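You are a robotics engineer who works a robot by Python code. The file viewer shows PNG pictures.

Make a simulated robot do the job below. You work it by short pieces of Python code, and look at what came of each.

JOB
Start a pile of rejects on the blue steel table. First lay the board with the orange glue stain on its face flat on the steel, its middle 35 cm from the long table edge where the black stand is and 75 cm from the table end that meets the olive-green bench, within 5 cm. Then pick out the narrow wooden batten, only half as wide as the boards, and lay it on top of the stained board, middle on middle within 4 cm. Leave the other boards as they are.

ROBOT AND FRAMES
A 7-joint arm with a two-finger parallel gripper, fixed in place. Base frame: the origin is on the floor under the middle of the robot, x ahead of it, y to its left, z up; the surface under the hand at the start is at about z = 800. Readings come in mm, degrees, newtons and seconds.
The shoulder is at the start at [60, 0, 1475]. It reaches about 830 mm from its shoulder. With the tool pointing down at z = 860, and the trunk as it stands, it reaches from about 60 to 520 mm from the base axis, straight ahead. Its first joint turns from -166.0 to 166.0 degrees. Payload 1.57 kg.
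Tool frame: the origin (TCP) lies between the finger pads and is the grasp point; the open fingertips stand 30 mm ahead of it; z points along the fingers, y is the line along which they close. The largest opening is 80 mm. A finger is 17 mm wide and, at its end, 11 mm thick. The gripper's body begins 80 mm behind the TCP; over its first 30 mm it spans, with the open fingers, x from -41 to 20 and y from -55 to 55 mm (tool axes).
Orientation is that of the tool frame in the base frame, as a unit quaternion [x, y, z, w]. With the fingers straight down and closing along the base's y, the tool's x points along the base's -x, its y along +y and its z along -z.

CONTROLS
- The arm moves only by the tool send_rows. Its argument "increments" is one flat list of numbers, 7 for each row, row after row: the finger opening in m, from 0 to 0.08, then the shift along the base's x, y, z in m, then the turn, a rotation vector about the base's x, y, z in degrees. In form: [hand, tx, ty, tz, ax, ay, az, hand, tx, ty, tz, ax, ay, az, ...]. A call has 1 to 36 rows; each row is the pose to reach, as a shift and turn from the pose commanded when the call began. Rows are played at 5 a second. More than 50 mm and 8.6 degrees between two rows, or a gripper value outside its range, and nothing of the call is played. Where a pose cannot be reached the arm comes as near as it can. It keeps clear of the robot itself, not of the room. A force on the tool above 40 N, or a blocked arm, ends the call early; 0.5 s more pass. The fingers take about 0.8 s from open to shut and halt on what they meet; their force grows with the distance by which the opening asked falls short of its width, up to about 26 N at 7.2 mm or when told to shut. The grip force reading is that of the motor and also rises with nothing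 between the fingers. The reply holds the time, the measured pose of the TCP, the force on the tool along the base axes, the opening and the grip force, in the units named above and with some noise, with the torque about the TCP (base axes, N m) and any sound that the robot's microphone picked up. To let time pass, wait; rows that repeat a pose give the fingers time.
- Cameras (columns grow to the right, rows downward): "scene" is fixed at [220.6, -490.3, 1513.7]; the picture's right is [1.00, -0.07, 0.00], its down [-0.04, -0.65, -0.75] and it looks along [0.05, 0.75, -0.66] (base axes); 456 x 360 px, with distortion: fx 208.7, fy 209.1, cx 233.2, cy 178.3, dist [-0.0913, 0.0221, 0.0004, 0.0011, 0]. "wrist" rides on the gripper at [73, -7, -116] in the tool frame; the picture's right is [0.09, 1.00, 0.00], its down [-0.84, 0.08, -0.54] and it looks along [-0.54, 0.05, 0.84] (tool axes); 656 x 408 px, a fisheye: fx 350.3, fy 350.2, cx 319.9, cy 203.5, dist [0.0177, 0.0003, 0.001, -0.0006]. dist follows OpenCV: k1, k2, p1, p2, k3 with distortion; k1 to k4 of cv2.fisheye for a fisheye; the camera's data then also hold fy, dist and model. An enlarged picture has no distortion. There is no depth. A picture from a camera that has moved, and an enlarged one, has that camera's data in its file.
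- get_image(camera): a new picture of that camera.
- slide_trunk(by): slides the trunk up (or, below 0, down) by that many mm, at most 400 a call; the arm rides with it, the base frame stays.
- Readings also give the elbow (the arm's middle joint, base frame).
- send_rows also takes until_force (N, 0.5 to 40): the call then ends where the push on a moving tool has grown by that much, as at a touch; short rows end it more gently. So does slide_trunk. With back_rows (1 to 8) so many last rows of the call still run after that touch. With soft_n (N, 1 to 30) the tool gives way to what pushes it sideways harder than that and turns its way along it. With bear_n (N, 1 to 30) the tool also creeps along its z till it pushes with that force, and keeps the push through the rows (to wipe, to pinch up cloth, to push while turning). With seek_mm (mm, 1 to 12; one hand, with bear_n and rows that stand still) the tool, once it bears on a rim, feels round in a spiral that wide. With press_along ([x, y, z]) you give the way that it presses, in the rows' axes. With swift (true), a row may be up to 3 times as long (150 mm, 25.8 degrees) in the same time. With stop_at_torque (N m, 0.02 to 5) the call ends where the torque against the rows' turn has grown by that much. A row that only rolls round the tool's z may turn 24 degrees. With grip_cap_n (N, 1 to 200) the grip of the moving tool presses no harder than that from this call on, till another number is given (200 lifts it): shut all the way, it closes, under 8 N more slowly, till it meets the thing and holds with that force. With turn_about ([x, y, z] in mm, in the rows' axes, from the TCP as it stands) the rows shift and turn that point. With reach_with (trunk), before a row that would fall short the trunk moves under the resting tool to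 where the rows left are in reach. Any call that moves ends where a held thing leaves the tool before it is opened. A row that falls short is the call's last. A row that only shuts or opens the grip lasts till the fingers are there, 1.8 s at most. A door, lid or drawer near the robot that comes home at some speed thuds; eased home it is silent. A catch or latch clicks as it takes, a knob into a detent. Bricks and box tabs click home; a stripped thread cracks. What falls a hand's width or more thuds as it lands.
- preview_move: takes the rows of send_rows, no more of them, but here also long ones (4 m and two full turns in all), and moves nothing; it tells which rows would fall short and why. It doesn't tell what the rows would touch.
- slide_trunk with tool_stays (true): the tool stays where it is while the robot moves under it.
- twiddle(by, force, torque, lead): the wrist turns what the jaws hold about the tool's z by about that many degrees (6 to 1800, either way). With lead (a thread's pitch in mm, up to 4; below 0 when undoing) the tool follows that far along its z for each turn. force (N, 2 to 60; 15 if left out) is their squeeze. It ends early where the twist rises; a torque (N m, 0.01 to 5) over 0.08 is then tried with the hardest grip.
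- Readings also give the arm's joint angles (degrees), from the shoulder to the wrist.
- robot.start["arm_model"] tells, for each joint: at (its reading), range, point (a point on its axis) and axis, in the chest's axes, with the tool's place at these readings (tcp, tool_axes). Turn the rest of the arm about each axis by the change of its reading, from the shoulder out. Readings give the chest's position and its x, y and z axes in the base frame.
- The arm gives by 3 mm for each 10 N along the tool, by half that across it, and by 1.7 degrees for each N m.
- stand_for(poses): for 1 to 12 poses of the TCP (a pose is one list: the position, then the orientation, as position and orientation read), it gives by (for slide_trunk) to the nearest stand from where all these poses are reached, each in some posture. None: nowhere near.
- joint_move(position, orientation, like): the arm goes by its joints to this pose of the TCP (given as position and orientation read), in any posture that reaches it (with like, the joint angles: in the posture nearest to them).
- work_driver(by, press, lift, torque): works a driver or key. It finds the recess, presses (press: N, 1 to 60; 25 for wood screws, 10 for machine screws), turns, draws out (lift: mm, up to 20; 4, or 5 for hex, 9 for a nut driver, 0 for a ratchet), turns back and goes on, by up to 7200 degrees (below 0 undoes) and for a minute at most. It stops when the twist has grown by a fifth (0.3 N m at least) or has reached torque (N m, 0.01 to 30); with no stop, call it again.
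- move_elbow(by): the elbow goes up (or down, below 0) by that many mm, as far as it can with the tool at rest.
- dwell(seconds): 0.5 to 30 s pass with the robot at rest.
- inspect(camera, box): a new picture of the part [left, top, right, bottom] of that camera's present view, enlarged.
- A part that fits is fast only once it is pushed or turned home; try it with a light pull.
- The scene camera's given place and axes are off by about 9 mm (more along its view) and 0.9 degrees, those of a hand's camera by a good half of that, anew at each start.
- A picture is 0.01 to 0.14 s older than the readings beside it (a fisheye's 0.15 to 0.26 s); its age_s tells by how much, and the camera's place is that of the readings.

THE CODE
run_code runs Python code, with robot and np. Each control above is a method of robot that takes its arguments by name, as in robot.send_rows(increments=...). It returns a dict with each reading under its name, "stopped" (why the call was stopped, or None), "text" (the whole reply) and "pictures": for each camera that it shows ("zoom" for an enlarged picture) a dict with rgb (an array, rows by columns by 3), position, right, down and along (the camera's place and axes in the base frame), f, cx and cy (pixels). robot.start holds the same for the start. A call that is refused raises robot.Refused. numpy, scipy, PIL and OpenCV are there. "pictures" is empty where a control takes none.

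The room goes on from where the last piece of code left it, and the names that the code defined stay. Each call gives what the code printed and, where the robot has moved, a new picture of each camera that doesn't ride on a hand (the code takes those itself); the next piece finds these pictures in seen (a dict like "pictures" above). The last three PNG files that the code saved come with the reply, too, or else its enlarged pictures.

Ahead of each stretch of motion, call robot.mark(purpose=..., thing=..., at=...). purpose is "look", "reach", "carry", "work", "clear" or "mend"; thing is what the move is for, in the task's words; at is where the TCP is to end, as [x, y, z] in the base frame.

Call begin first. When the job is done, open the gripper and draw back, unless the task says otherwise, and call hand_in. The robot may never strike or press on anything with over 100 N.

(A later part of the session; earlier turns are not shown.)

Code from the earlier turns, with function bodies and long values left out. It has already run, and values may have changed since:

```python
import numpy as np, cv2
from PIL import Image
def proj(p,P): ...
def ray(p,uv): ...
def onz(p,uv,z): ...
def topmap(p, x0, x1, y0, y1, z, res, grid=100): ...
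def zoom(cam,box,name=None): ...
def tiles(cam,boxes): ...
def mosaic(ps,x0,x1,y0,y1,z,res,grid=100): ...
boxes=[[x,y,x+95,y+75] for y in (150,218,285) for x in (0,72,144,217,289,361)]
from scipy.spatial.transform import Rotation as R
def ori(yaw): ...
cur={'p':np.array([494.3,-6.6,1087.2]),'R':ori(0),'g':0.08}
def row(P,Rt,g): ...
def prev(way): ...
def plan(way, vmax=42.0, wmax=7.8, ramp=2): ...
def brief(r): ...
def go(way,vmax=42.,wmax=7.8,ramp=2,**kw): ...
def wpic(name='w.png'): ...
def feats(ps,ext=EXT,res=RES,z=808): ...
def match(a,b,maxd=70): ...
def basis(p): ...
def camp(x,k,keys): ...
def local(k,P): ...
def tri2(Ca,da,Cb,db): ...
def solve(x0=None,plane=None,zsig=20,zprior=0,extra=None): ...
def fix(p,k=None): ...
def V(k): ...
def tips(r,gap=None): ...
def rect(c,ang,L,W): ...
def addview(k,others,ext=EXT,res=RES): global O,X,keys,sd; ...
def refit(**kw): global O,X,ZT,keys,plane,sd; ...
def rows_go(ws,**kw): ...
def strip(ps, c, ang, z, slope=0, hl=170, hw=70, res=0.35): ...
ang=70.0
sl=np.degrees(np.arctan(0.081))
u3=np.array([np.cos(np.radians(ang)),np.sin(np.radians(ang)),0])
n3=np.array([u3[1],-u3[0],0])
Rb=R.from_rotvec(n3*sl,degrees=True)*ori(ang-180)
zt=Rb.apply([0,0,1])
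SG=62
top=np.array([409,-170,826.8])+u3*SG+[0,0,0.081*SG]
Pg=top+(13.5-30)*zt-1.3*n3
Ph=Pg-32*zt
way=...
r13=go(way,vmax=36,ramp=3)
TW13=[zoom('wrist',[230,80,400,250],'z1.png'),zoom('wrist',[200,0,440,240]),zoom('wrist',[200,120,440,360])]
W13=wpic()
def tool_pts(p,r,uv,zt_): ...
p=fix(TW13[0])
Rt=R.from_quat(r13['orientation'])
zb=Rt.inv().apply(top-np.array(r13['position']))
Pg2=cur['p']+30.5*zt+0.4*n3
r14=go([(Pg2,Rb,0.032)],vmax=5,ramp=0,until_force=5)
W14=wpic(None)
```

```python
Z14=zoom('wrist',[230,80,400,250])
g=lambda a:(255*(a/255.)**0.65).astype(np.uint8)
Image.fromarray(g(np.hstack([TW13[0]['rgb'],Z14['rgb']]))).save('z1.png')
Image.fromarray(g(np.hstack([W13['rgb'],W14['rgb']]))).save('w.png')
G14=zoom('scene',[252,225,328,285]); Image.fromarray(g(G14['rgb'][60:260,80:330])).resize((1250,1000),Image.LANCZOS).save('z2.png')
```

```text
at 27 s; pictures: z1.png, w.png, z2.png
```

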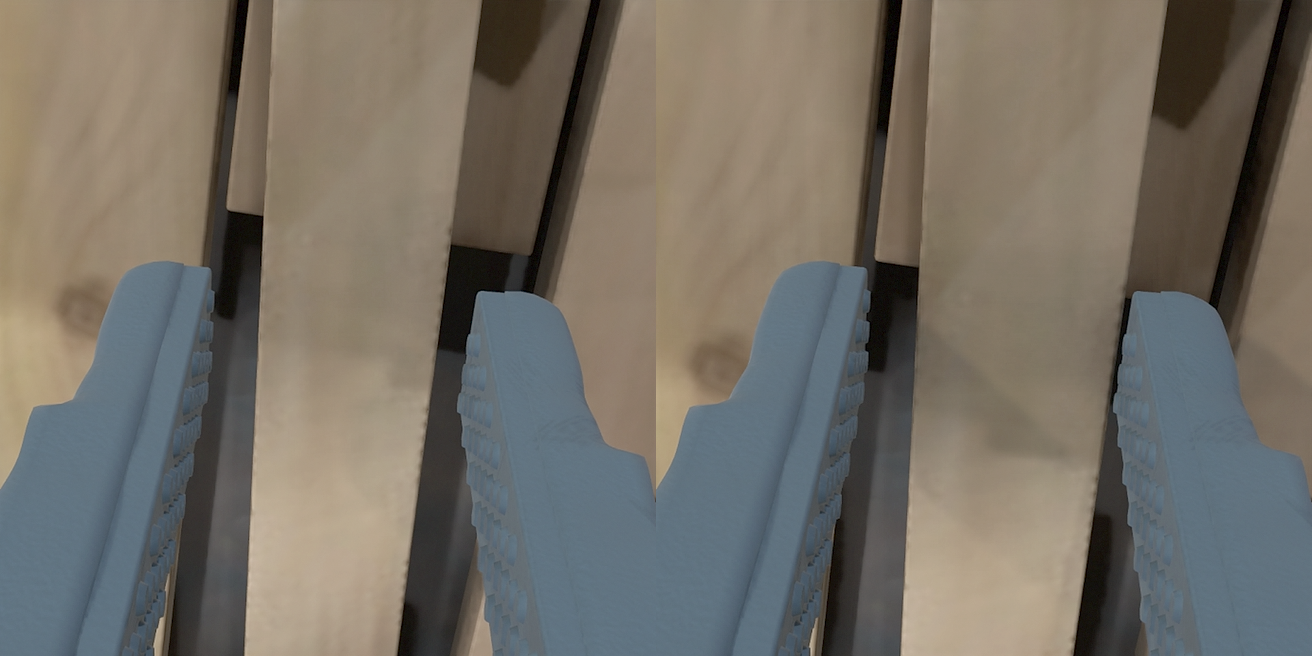

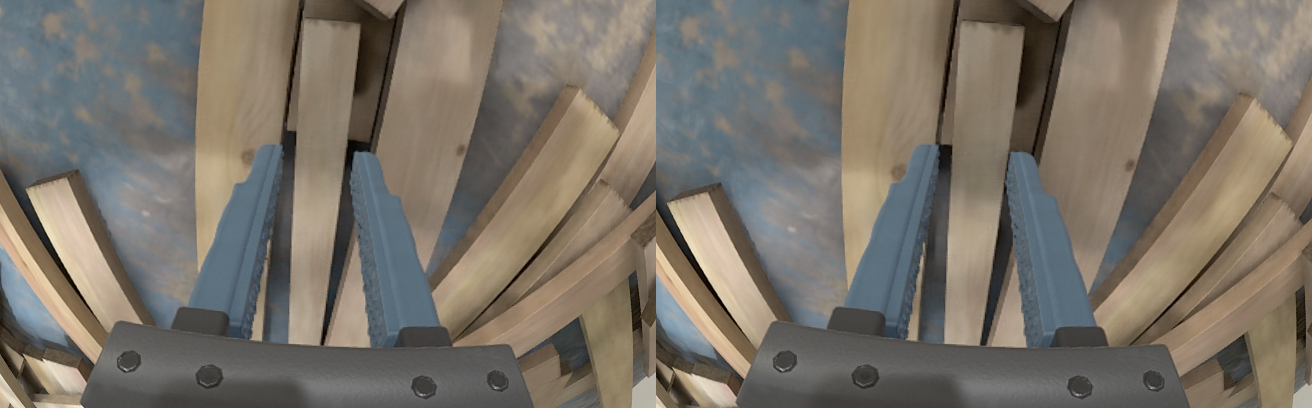

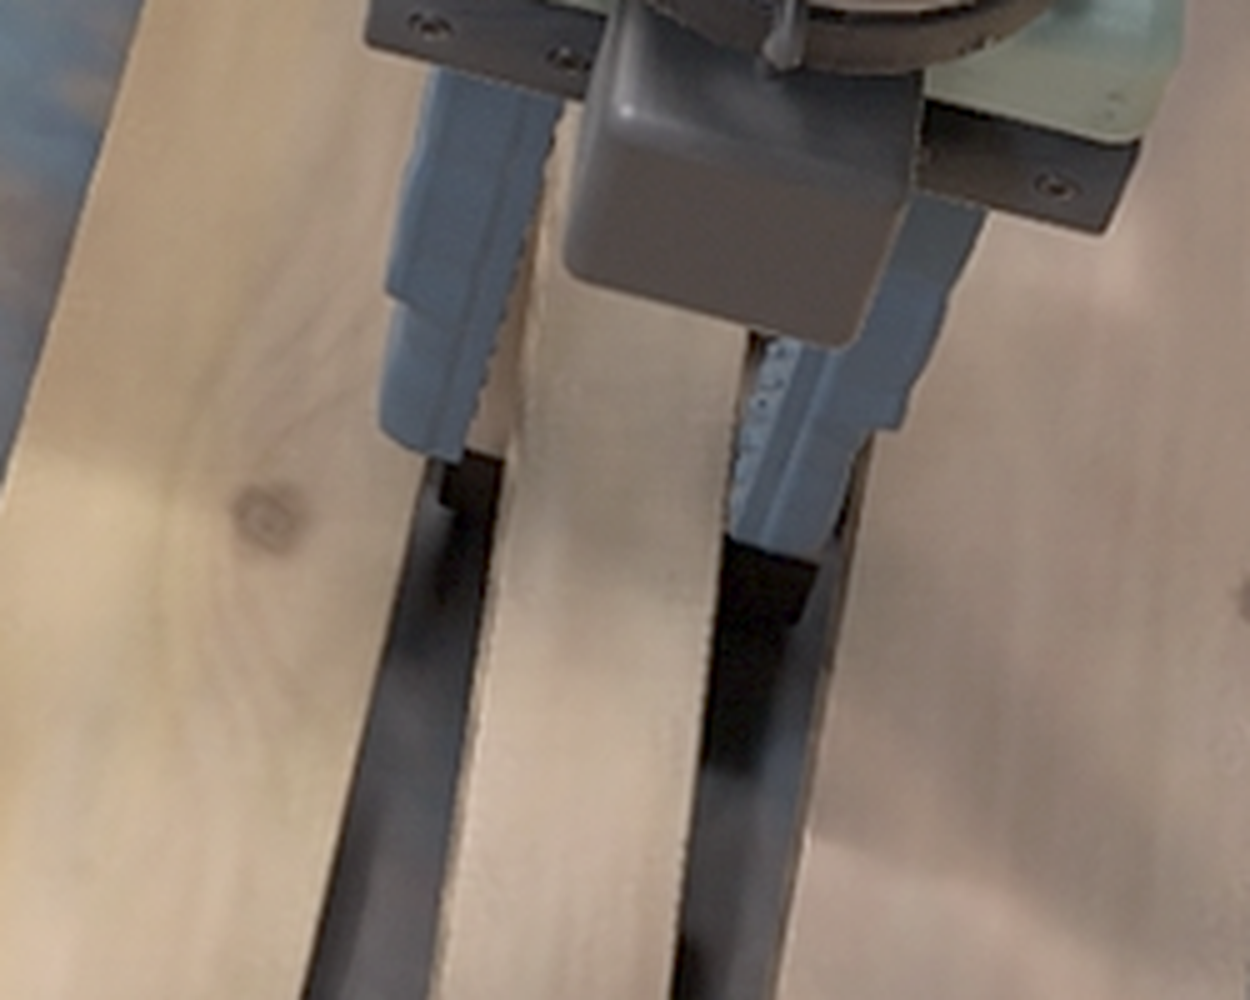

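```python
p=fix(Z14); Rt=R.from_quat(r14['orientation'])
zb=Rt.inv().apply(top-np.array(r14['position'])); print('top',zb)
print('batten L',tool_pts(p,r14,[[276,5],[263,265],[247,650]],zb[2]))
print('batten R',tool_pts(p,r14,[[511,5],[471,280],[428,650]],zb[2]))
print('nbr',Rt.inv().apply(onz(p,[[655,30],[584,340]],826.5)-r14['position']))
robot.mark(purpose='reach',thing='narrow wooden batten',at=[429,-112,848])
p0=cur['p'].copy(); Rc=cur['R']
r14b=rows_go([(p0+1.4*n3-0.5*zt,Rc,0.032),(p0+1.4*n3+3*zt,Rc,0.032),(p0+1.4*n3+8*zt,Rc,0.032),(p0+1.4*n3+12.6*zt,Rc,0.032)],until_force=6)
Z14b=zoom('wrist',[230,80,400,250]); Image.fromarray(g(Z14b['rgb'])).save('z1.png')
```

```text
top [-0.69  2.24 28.83]
batten L [[ 40.64  -9.68  28.83]
 [  9.38  -9.6   28.83]
 [-53.62  -8.95  28.83]]
batten R [[ 42.9   16.4   28.83]
 [  9.63  16.52  28.83]
 [-51.16  18.39  28.83]]
nbr [[39.64 35.15 37.74]
 [-0.09 33.54 34.34]]
stopped: None
time: 28.5
position: [429.5, -112.0, 849.5]
orientation: [0.819, 0.572, 0.036, -0.023]
contact_force: [0.5, -0.1, 0.0]
moment: [0.01, 0.0, 0.0]
finger_gap: 32.0
grip_force: 0.0
joint angles: [9.7, 10.5, 11.9, 81.5, 2.7, -91.7, 88.9]
elbow: [141.5, -18.8, 1094.6]
joints allow a turn about the tool's z of: [80.0, -260.0]
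trunk travel left (down, up): [-760.0, 230.0]
chest position: [0.9, 0.1, 1385.4]
chest axes: [[1.0, 0.0, 0.0], [0.0, 1.0, 0.0], [0.0, 0.0, 1.0]]
at 28 s; pictures: scene, z1.png
```

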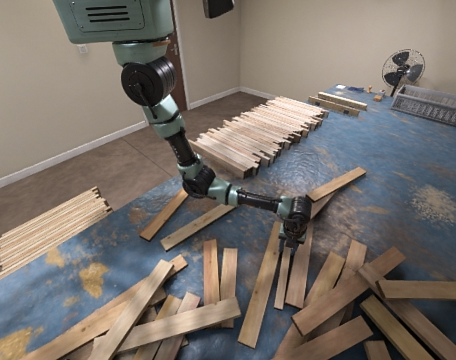

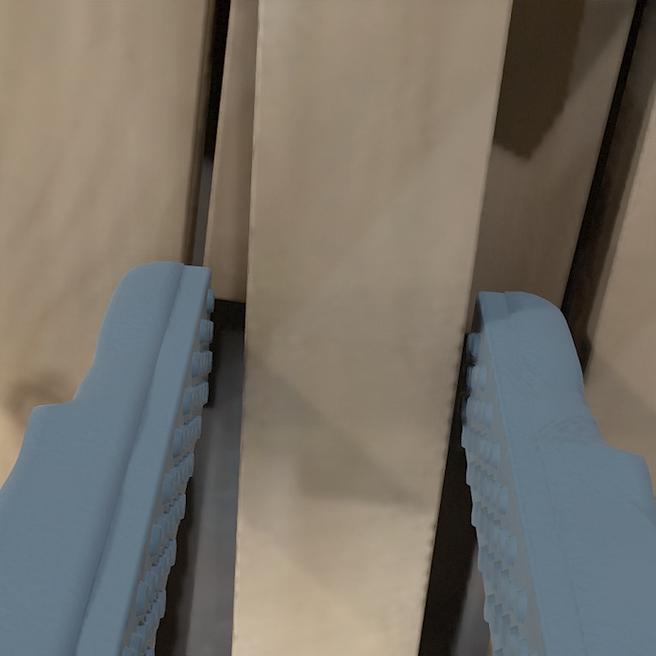

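```python
p1=cur['p']+1.3*zt
r15=rows_go([(p1,Rc,0.028),(p1,Rc,0.0)])
W15=wpic(None)
assert r15['stopped'] is None and 21<r15['finger_gap']<28 and r15['grip_force']>15
robot.mark(purpose='carry',thing='narrow wooden batten',at=[200,111,849])
r16=go([(cur['p']+[0,0,34]-2*u3,R.from_rotvec(n3*1.5,degrees=True)*ori(-110),0.0)],vmax=10,ramp=2)
W16=wpic(None)
Image.fromarray(g(np.hstack([W15['rgb'],W16['rgb']]))).save('w.png')
G16=zoom('scene',[235,220,345,310]); Image.fromarray(G16['rgb']).resize((912,720),Image.LANCZOS).save('z1.png')
T16=[fix(p,'S') for p in tiles('scene',boxes)]
Image.fromarray(mosaic(T16,-150,550,-380,300,816,0.7,50)).save('t.png')
```

```text
stopped: None
time: 29.0
position: [430.2, -112.3, 849.7]
orientation: [0.819, 0.572, 0.036, -0.023]
contact_force: [0.1, 0.3, 1.1]
moment: [0.01, 0.01, 0.03]
finger_gap: 25.3
grip_force: 26.1
joint angles: [9.7, 10.5, 11.9, 81.3, 2.7, -91.5, 88.9]
elbow: [141.5, -18.8, 1094.6]
joints allow a turn about the tool's z of: [80.0, -260.0]
trunk travel left (down, up): [-760.0, 230.0]
chest position: [0.8, 0.1, 1385.4]
chest axes: [[1.0, 0.0, 0.0001], [0.0, 1.0, 0.0], [-0.0001, 0.0, 1.0]]
6 rows; stopped: None
time: 30.5
position: [429.9, -115.9, 882.2]
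orientation: [0.82, 0.572, 0.014, -0.008]
contact_force: [0.8, 0.1, -0.2]
moment: [0.02, -0.02, 0.02]
finger_gap: 25.3
grip_force: 26.3
joint angles: [9.0, 10.8, 11.0, 87.4, -0.3, -97.8, 90.4]
elbow: [143.7, -18.0, 1093.5]
joints allow a turn about the tool's z of: [80.0, -270.0]
trunk travel left (down, up): [-760.0, 230.0]
chest position: [0.9, 0.1, 1385.4]
chest axes: [[1.0, 0.0, 0.0], [0.0, 1.0, 0.0], [0.0, 0.0, 1.0]]
at 31 s; pictures: scene, w.png, z1.png, t.png
```

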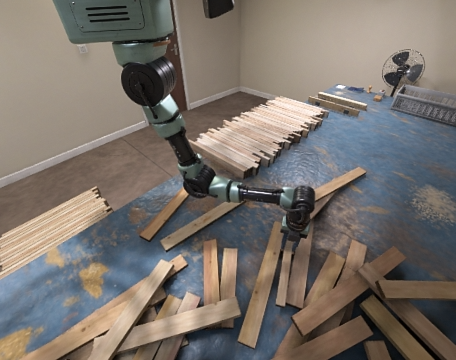

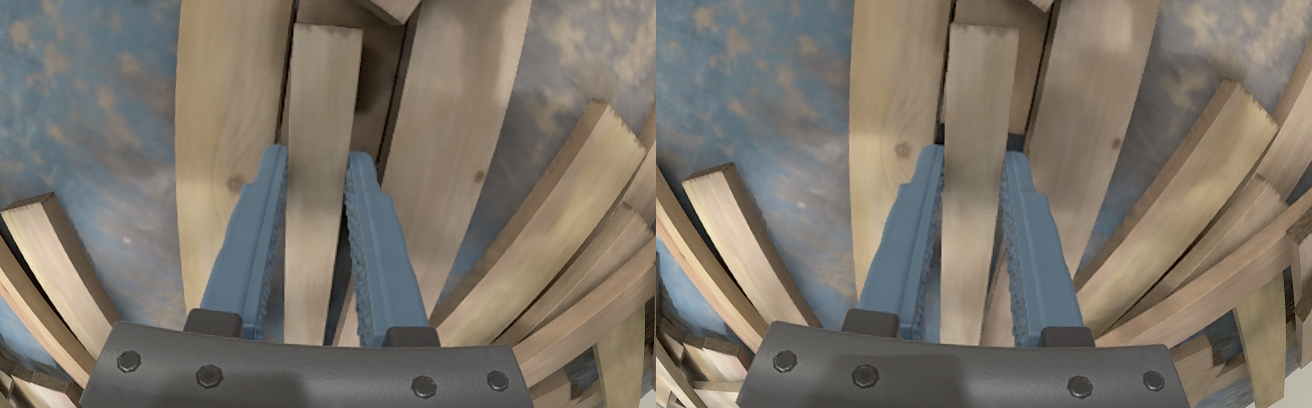

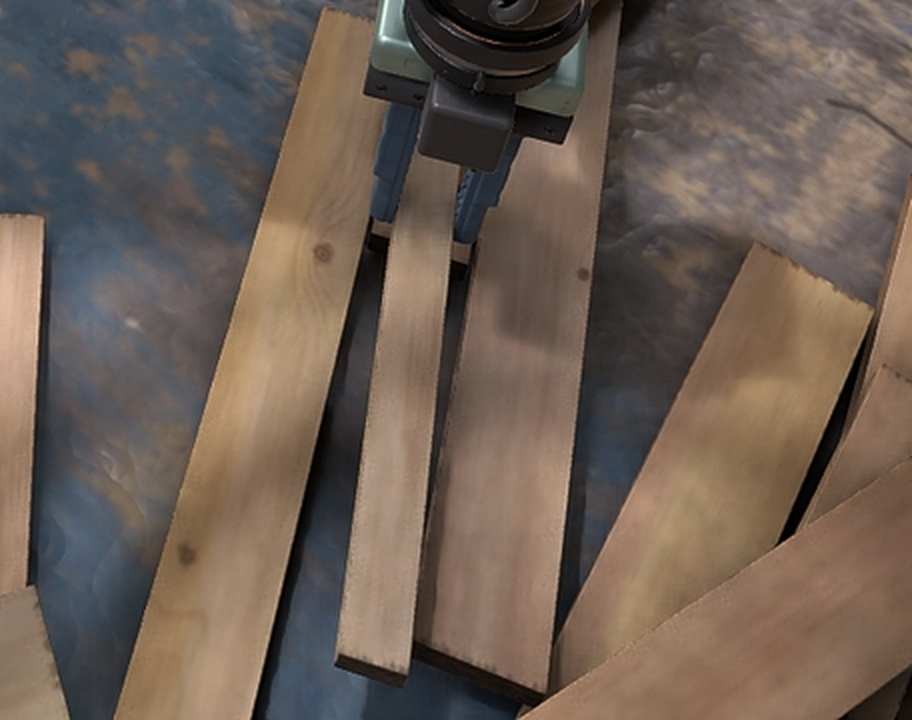

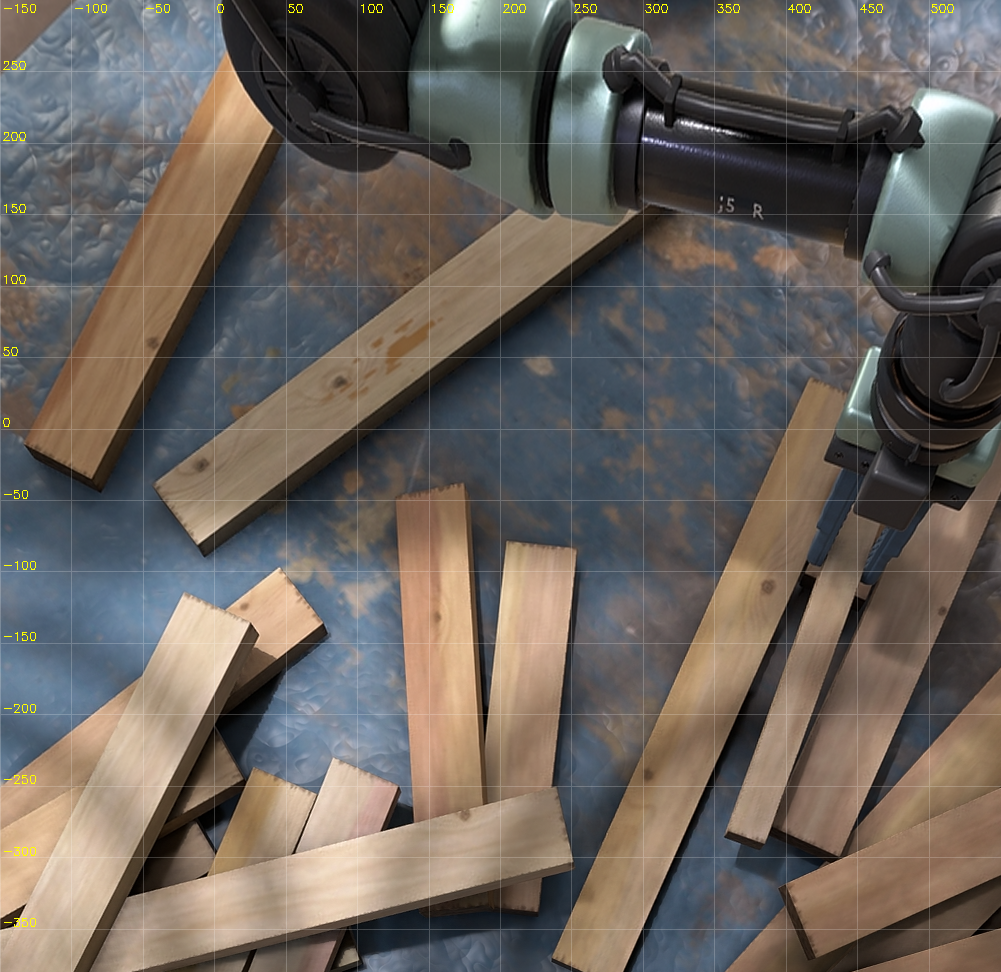

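```python
Pt=np.array([202.5,114.3])
robot.mark(purpose='carry',thing='narrow wooden batten',at=[202.5,114.3,850])
r17=go([([395,-55,892],ori(-117),0.0),([232,98,884],ori(-140.5),0.0),([*Pt,868],ori(-142.8),0.0),([*Pt,856],ori(-142.8),0.0)],vmax=21,wmax=3.5,ramp=3)
if r17['stopped'] is None:
    r18=go([([*Pt,848],ori(-142.8),0.0)],vmax=3,ramp=0,until_force=3)
W18=wpic()
G18=zoom('scene',[165,190,250,257]); Image.fromarray(G18['rgb']).resize((912,720),Image.LANCZOS).save('z1.png')
```

```text
20 rows; stopped: None
time: 34.8
position: [203.3, 114.1, 858.7]
orientation: [0.948, 0.319, 0.0, 0.001]
contact_force: [-0.2, -0.4, -1.1]
moment: [0.04, -0.03, 0.01]
finger_gap: 25.3
grip_force: 26.1
joint angles: [2.9, -33.4, -23.3, 120.0, -12.6, -88.8, 159.9]
elbow: [-82.9, 18.7, 1116.9]
joints allow a turn about the tool's z of: [60.0, -360.0]
trunk travel left (down, up): [-760.0, 230.0]
chest position: [0.8, 0.2, 1385.2]
chest axes: [[1.0, 0.0, 0.0001], [0.0, 1.0, -0.0001], [-0.0001, 0.0001, 1.0]]
3 rows; stopped: None
time: 35.7
position: [203.4, 113.4, 849.2]
orientation: [0.948, 0.319, 0.001, 0.0]
contact_force: [0.1, 1.2, -0.5]
moment: [0.06, -0.03, 0.0]
finger_gap: 25.3
grip_force: 26.2
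joint angles: [7.2, -34.3, -25.0, 118.3, -13.9, -86.7, 157.6]
elbow: [-82.1, 30.6, 1122.6]
joints allow a turn about the tool's z of: [60.0, -360.0]
trunk travel left (down, up): [-760.0, 230.0]
chest position: [0.9, 0.1, 1385.3]
chest axes: [[1.0, 0.0, 0.0], [0.0, 1.0, 0.0], [0.0, 0.0, 1.0]]
at 36 s; pictures: scene, w.png, z1.png
```

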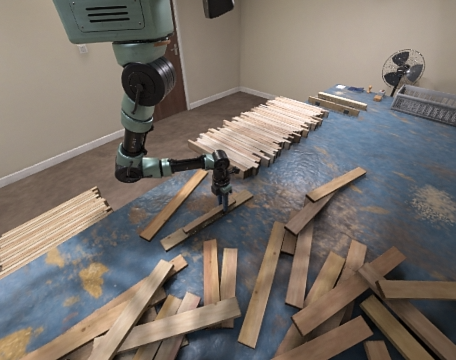

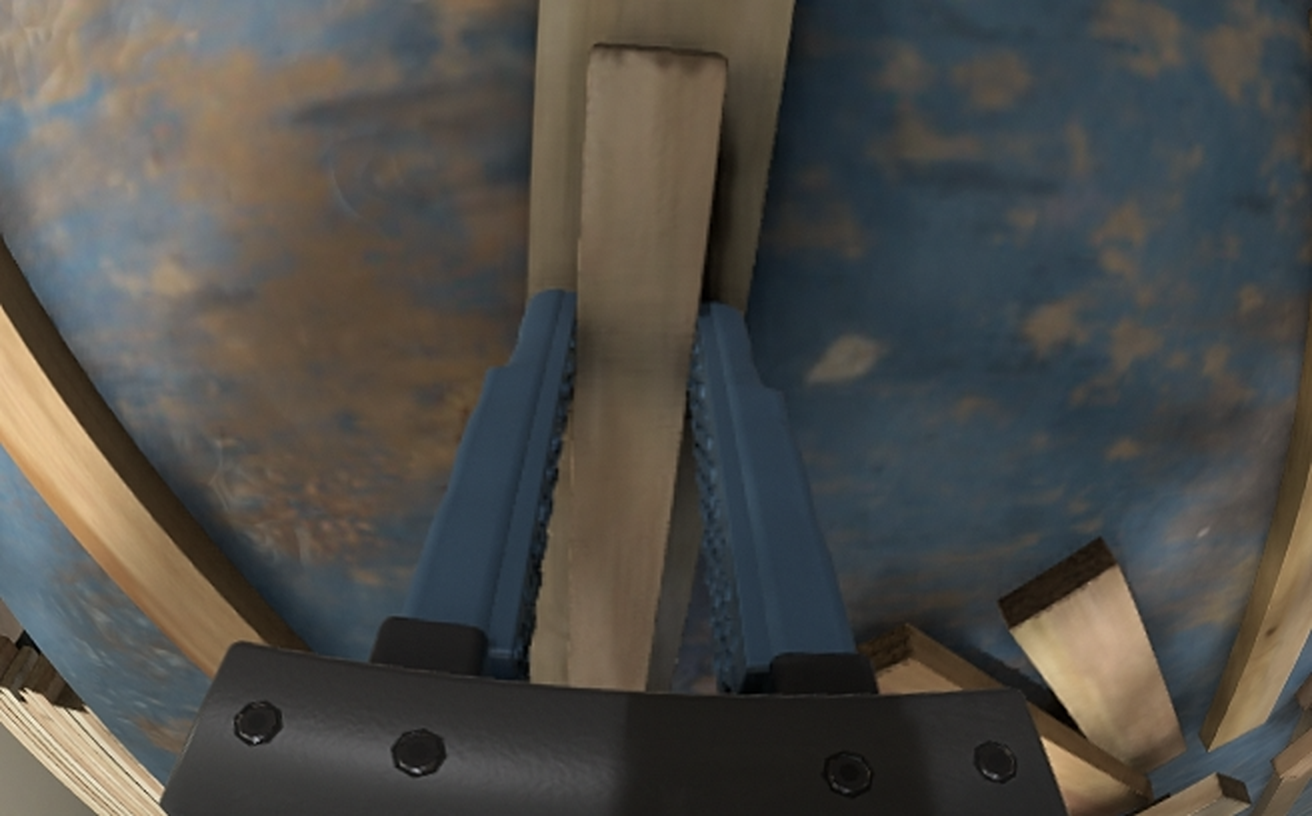

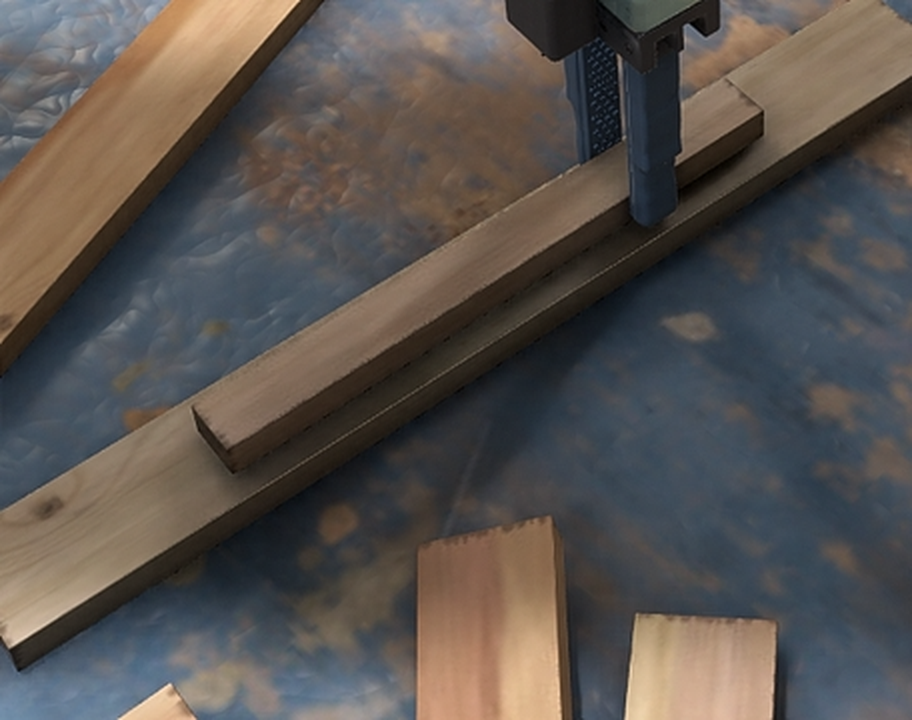

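```python
pv=prev([([*Pt,890],-142.8),([240,120,980],-142.8)])
assert 'every row' in pv['text']
robot.mark(purpose='clear',thing='narrow wooden batten',at=[240,120,980])
r19=rows_go([(cur['p'],cur['R'],0.045)])
r20=go([([*Pt,890],ori(-142.8),0.062),([240,120,980],ori(-142.8),0.08)],vmax=30,ramp=2)
T20=[fix(p,'S') for p in tiles('scene',boxes+[[x,95,x+95,170] for x in (120,200,280)])]
Image.fromarray(np.hstack([mosaic(T20,-80,380,-120,270,z,0.6,50) for z in (816,832)])).save('t2.png')
a=mosaic(V('S'),-350,950,-430,550,816,1.65,100); b=mosaic(T20,-350,950,-430,550,816,1.65,100)
Image.fromarray(np.hstack([a,b])).save('t.png')
W20=wpic()
```

```text
every row is in reach
stopped: None
time: 36.5
position: [203.4, 113.5, 849.2]
orientation: [0.948, 0.319, 0.001, 0.0]
contact_force: [1.2, -0.4, -0.1]
mean force: [0.35, -0.07, -0.35]
moment: [0.02, -0.03, -0.02]
finger_gap: 45.4
grip_force: 0.1
joint angles: [7.1, -34.2, -25.0, 118.3, -13.9, -86.7, 157.6]
elbow: [-82.1, 30.6, 1122.6]
joints allow a turn about the tool's z of: [60.0, -360.0]
trunk travel left (down, up): [-760.0, 230.0]
chest position: [0.9, 0.1, 1385.3]
chest axes: [[1.0, 0.0, 0.0], [0.0, 1.0, 0.0], [0.0, 0.0, 1.0]]
7 rows; stopped: None
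time: 38.3
position: [240.9, 119.1, 981.0]
orientation: [0.948, 0.319, -0.001, -0.001]
contact_force: [0.1, -0.7, 0.0]
moment: [-0.02, 0.0, 0.03]
finger_gap: 78.3
grip_force: 0.1
joint angles: [34.3, -32.4, -50.5, 135.8, -26.3, -111.8, 143.8]
elbow: [-45.6, 98.0, 1122.3]
joints allow a turn about the tool's z of: [60.0, -320.0]
trunk travel left (down, up): [-760.0, 230.0]
chest position: [0.9, 0.1, 1385.6]
chest axes: [[1.0, 0.0, 0.0], [0.0, 1.0, 0.0], [0.0, 0.0, 1.0]]
at 38 s; pictures: scene, t2.png, t.png, w.png
```

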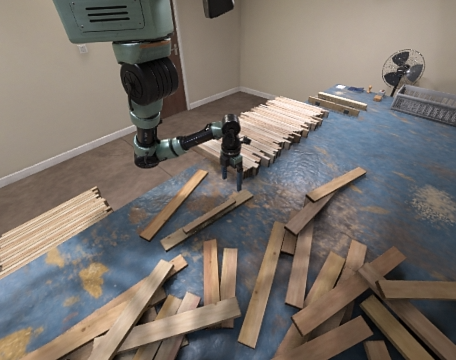

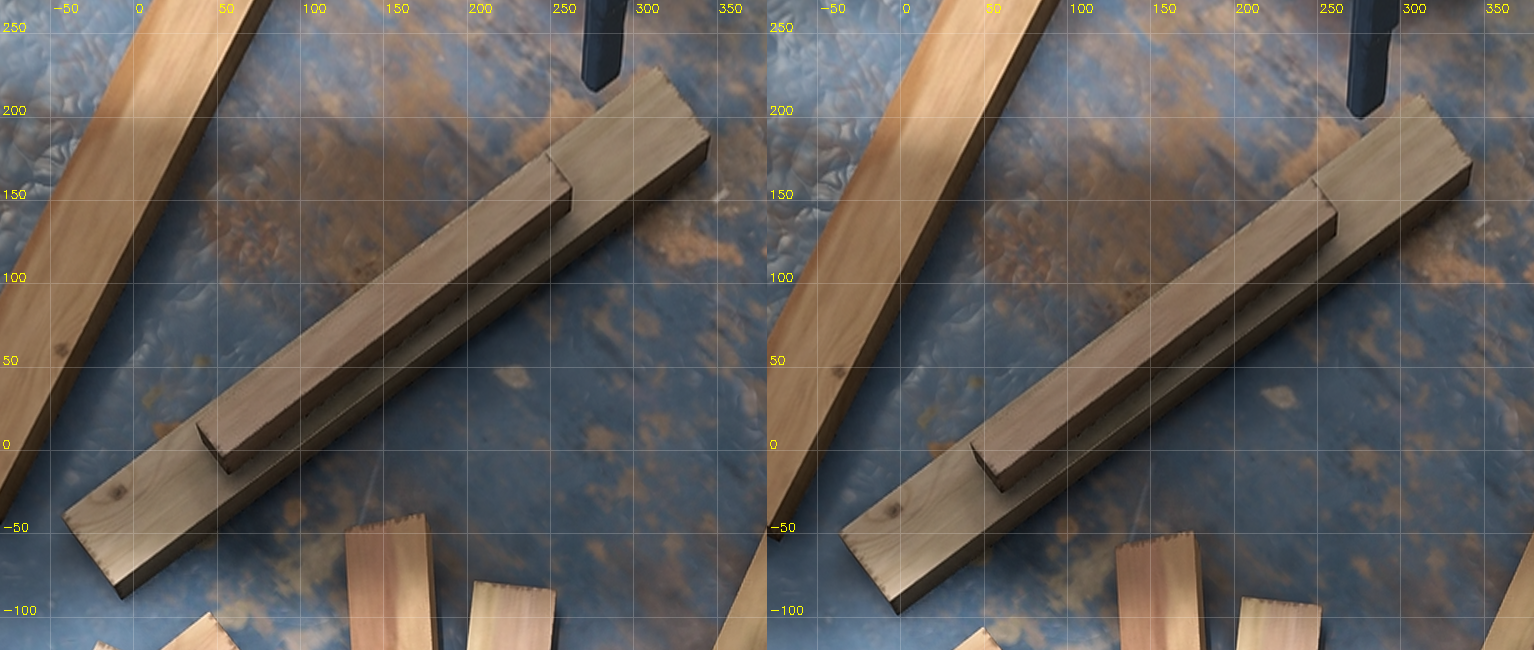

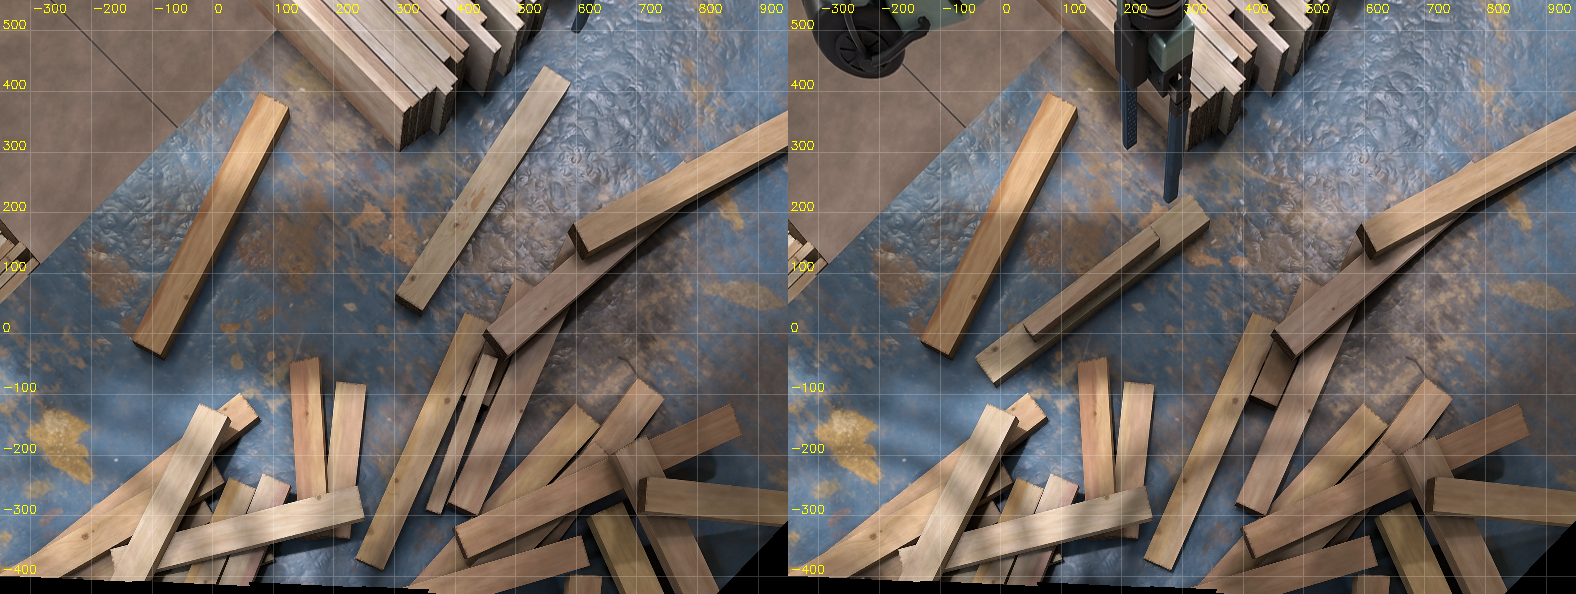

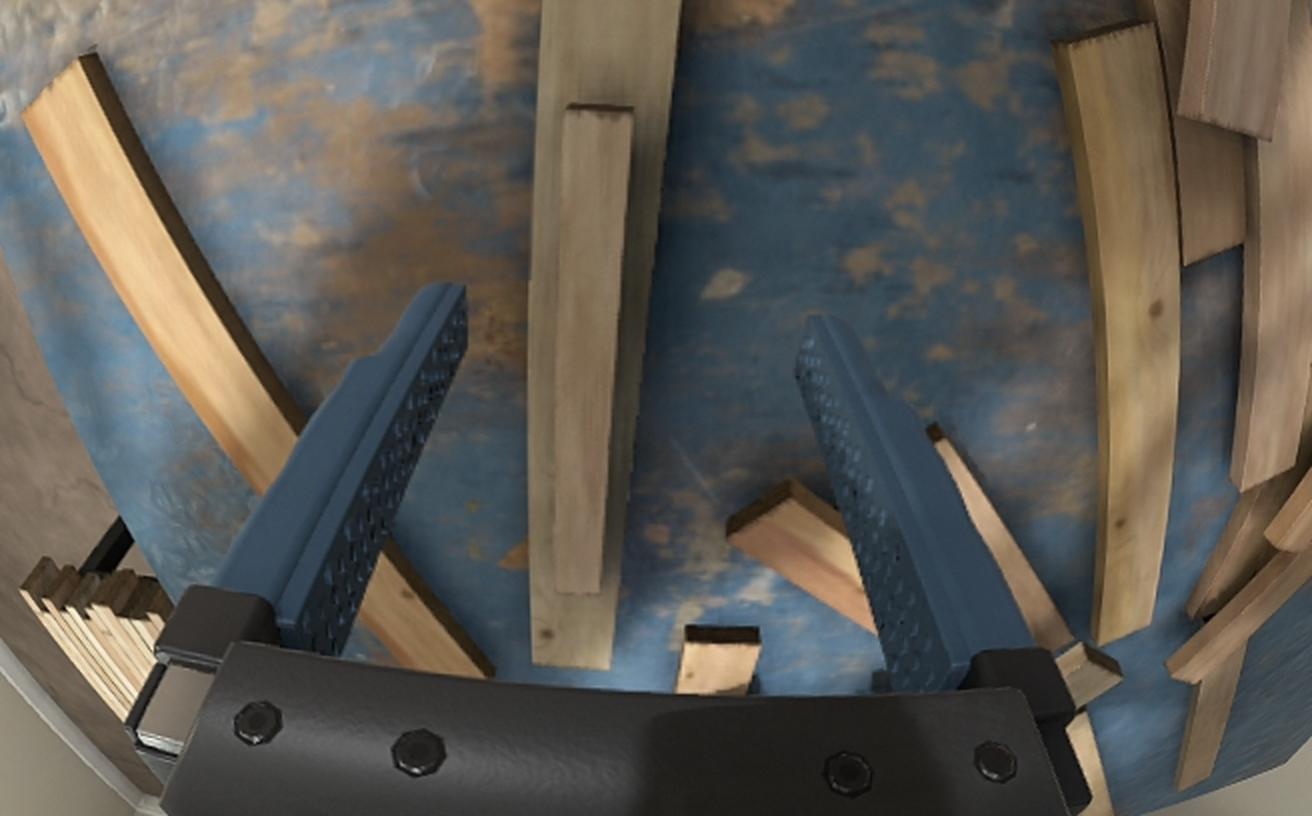

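Request:
hand_in()

```text
Handed in.
```

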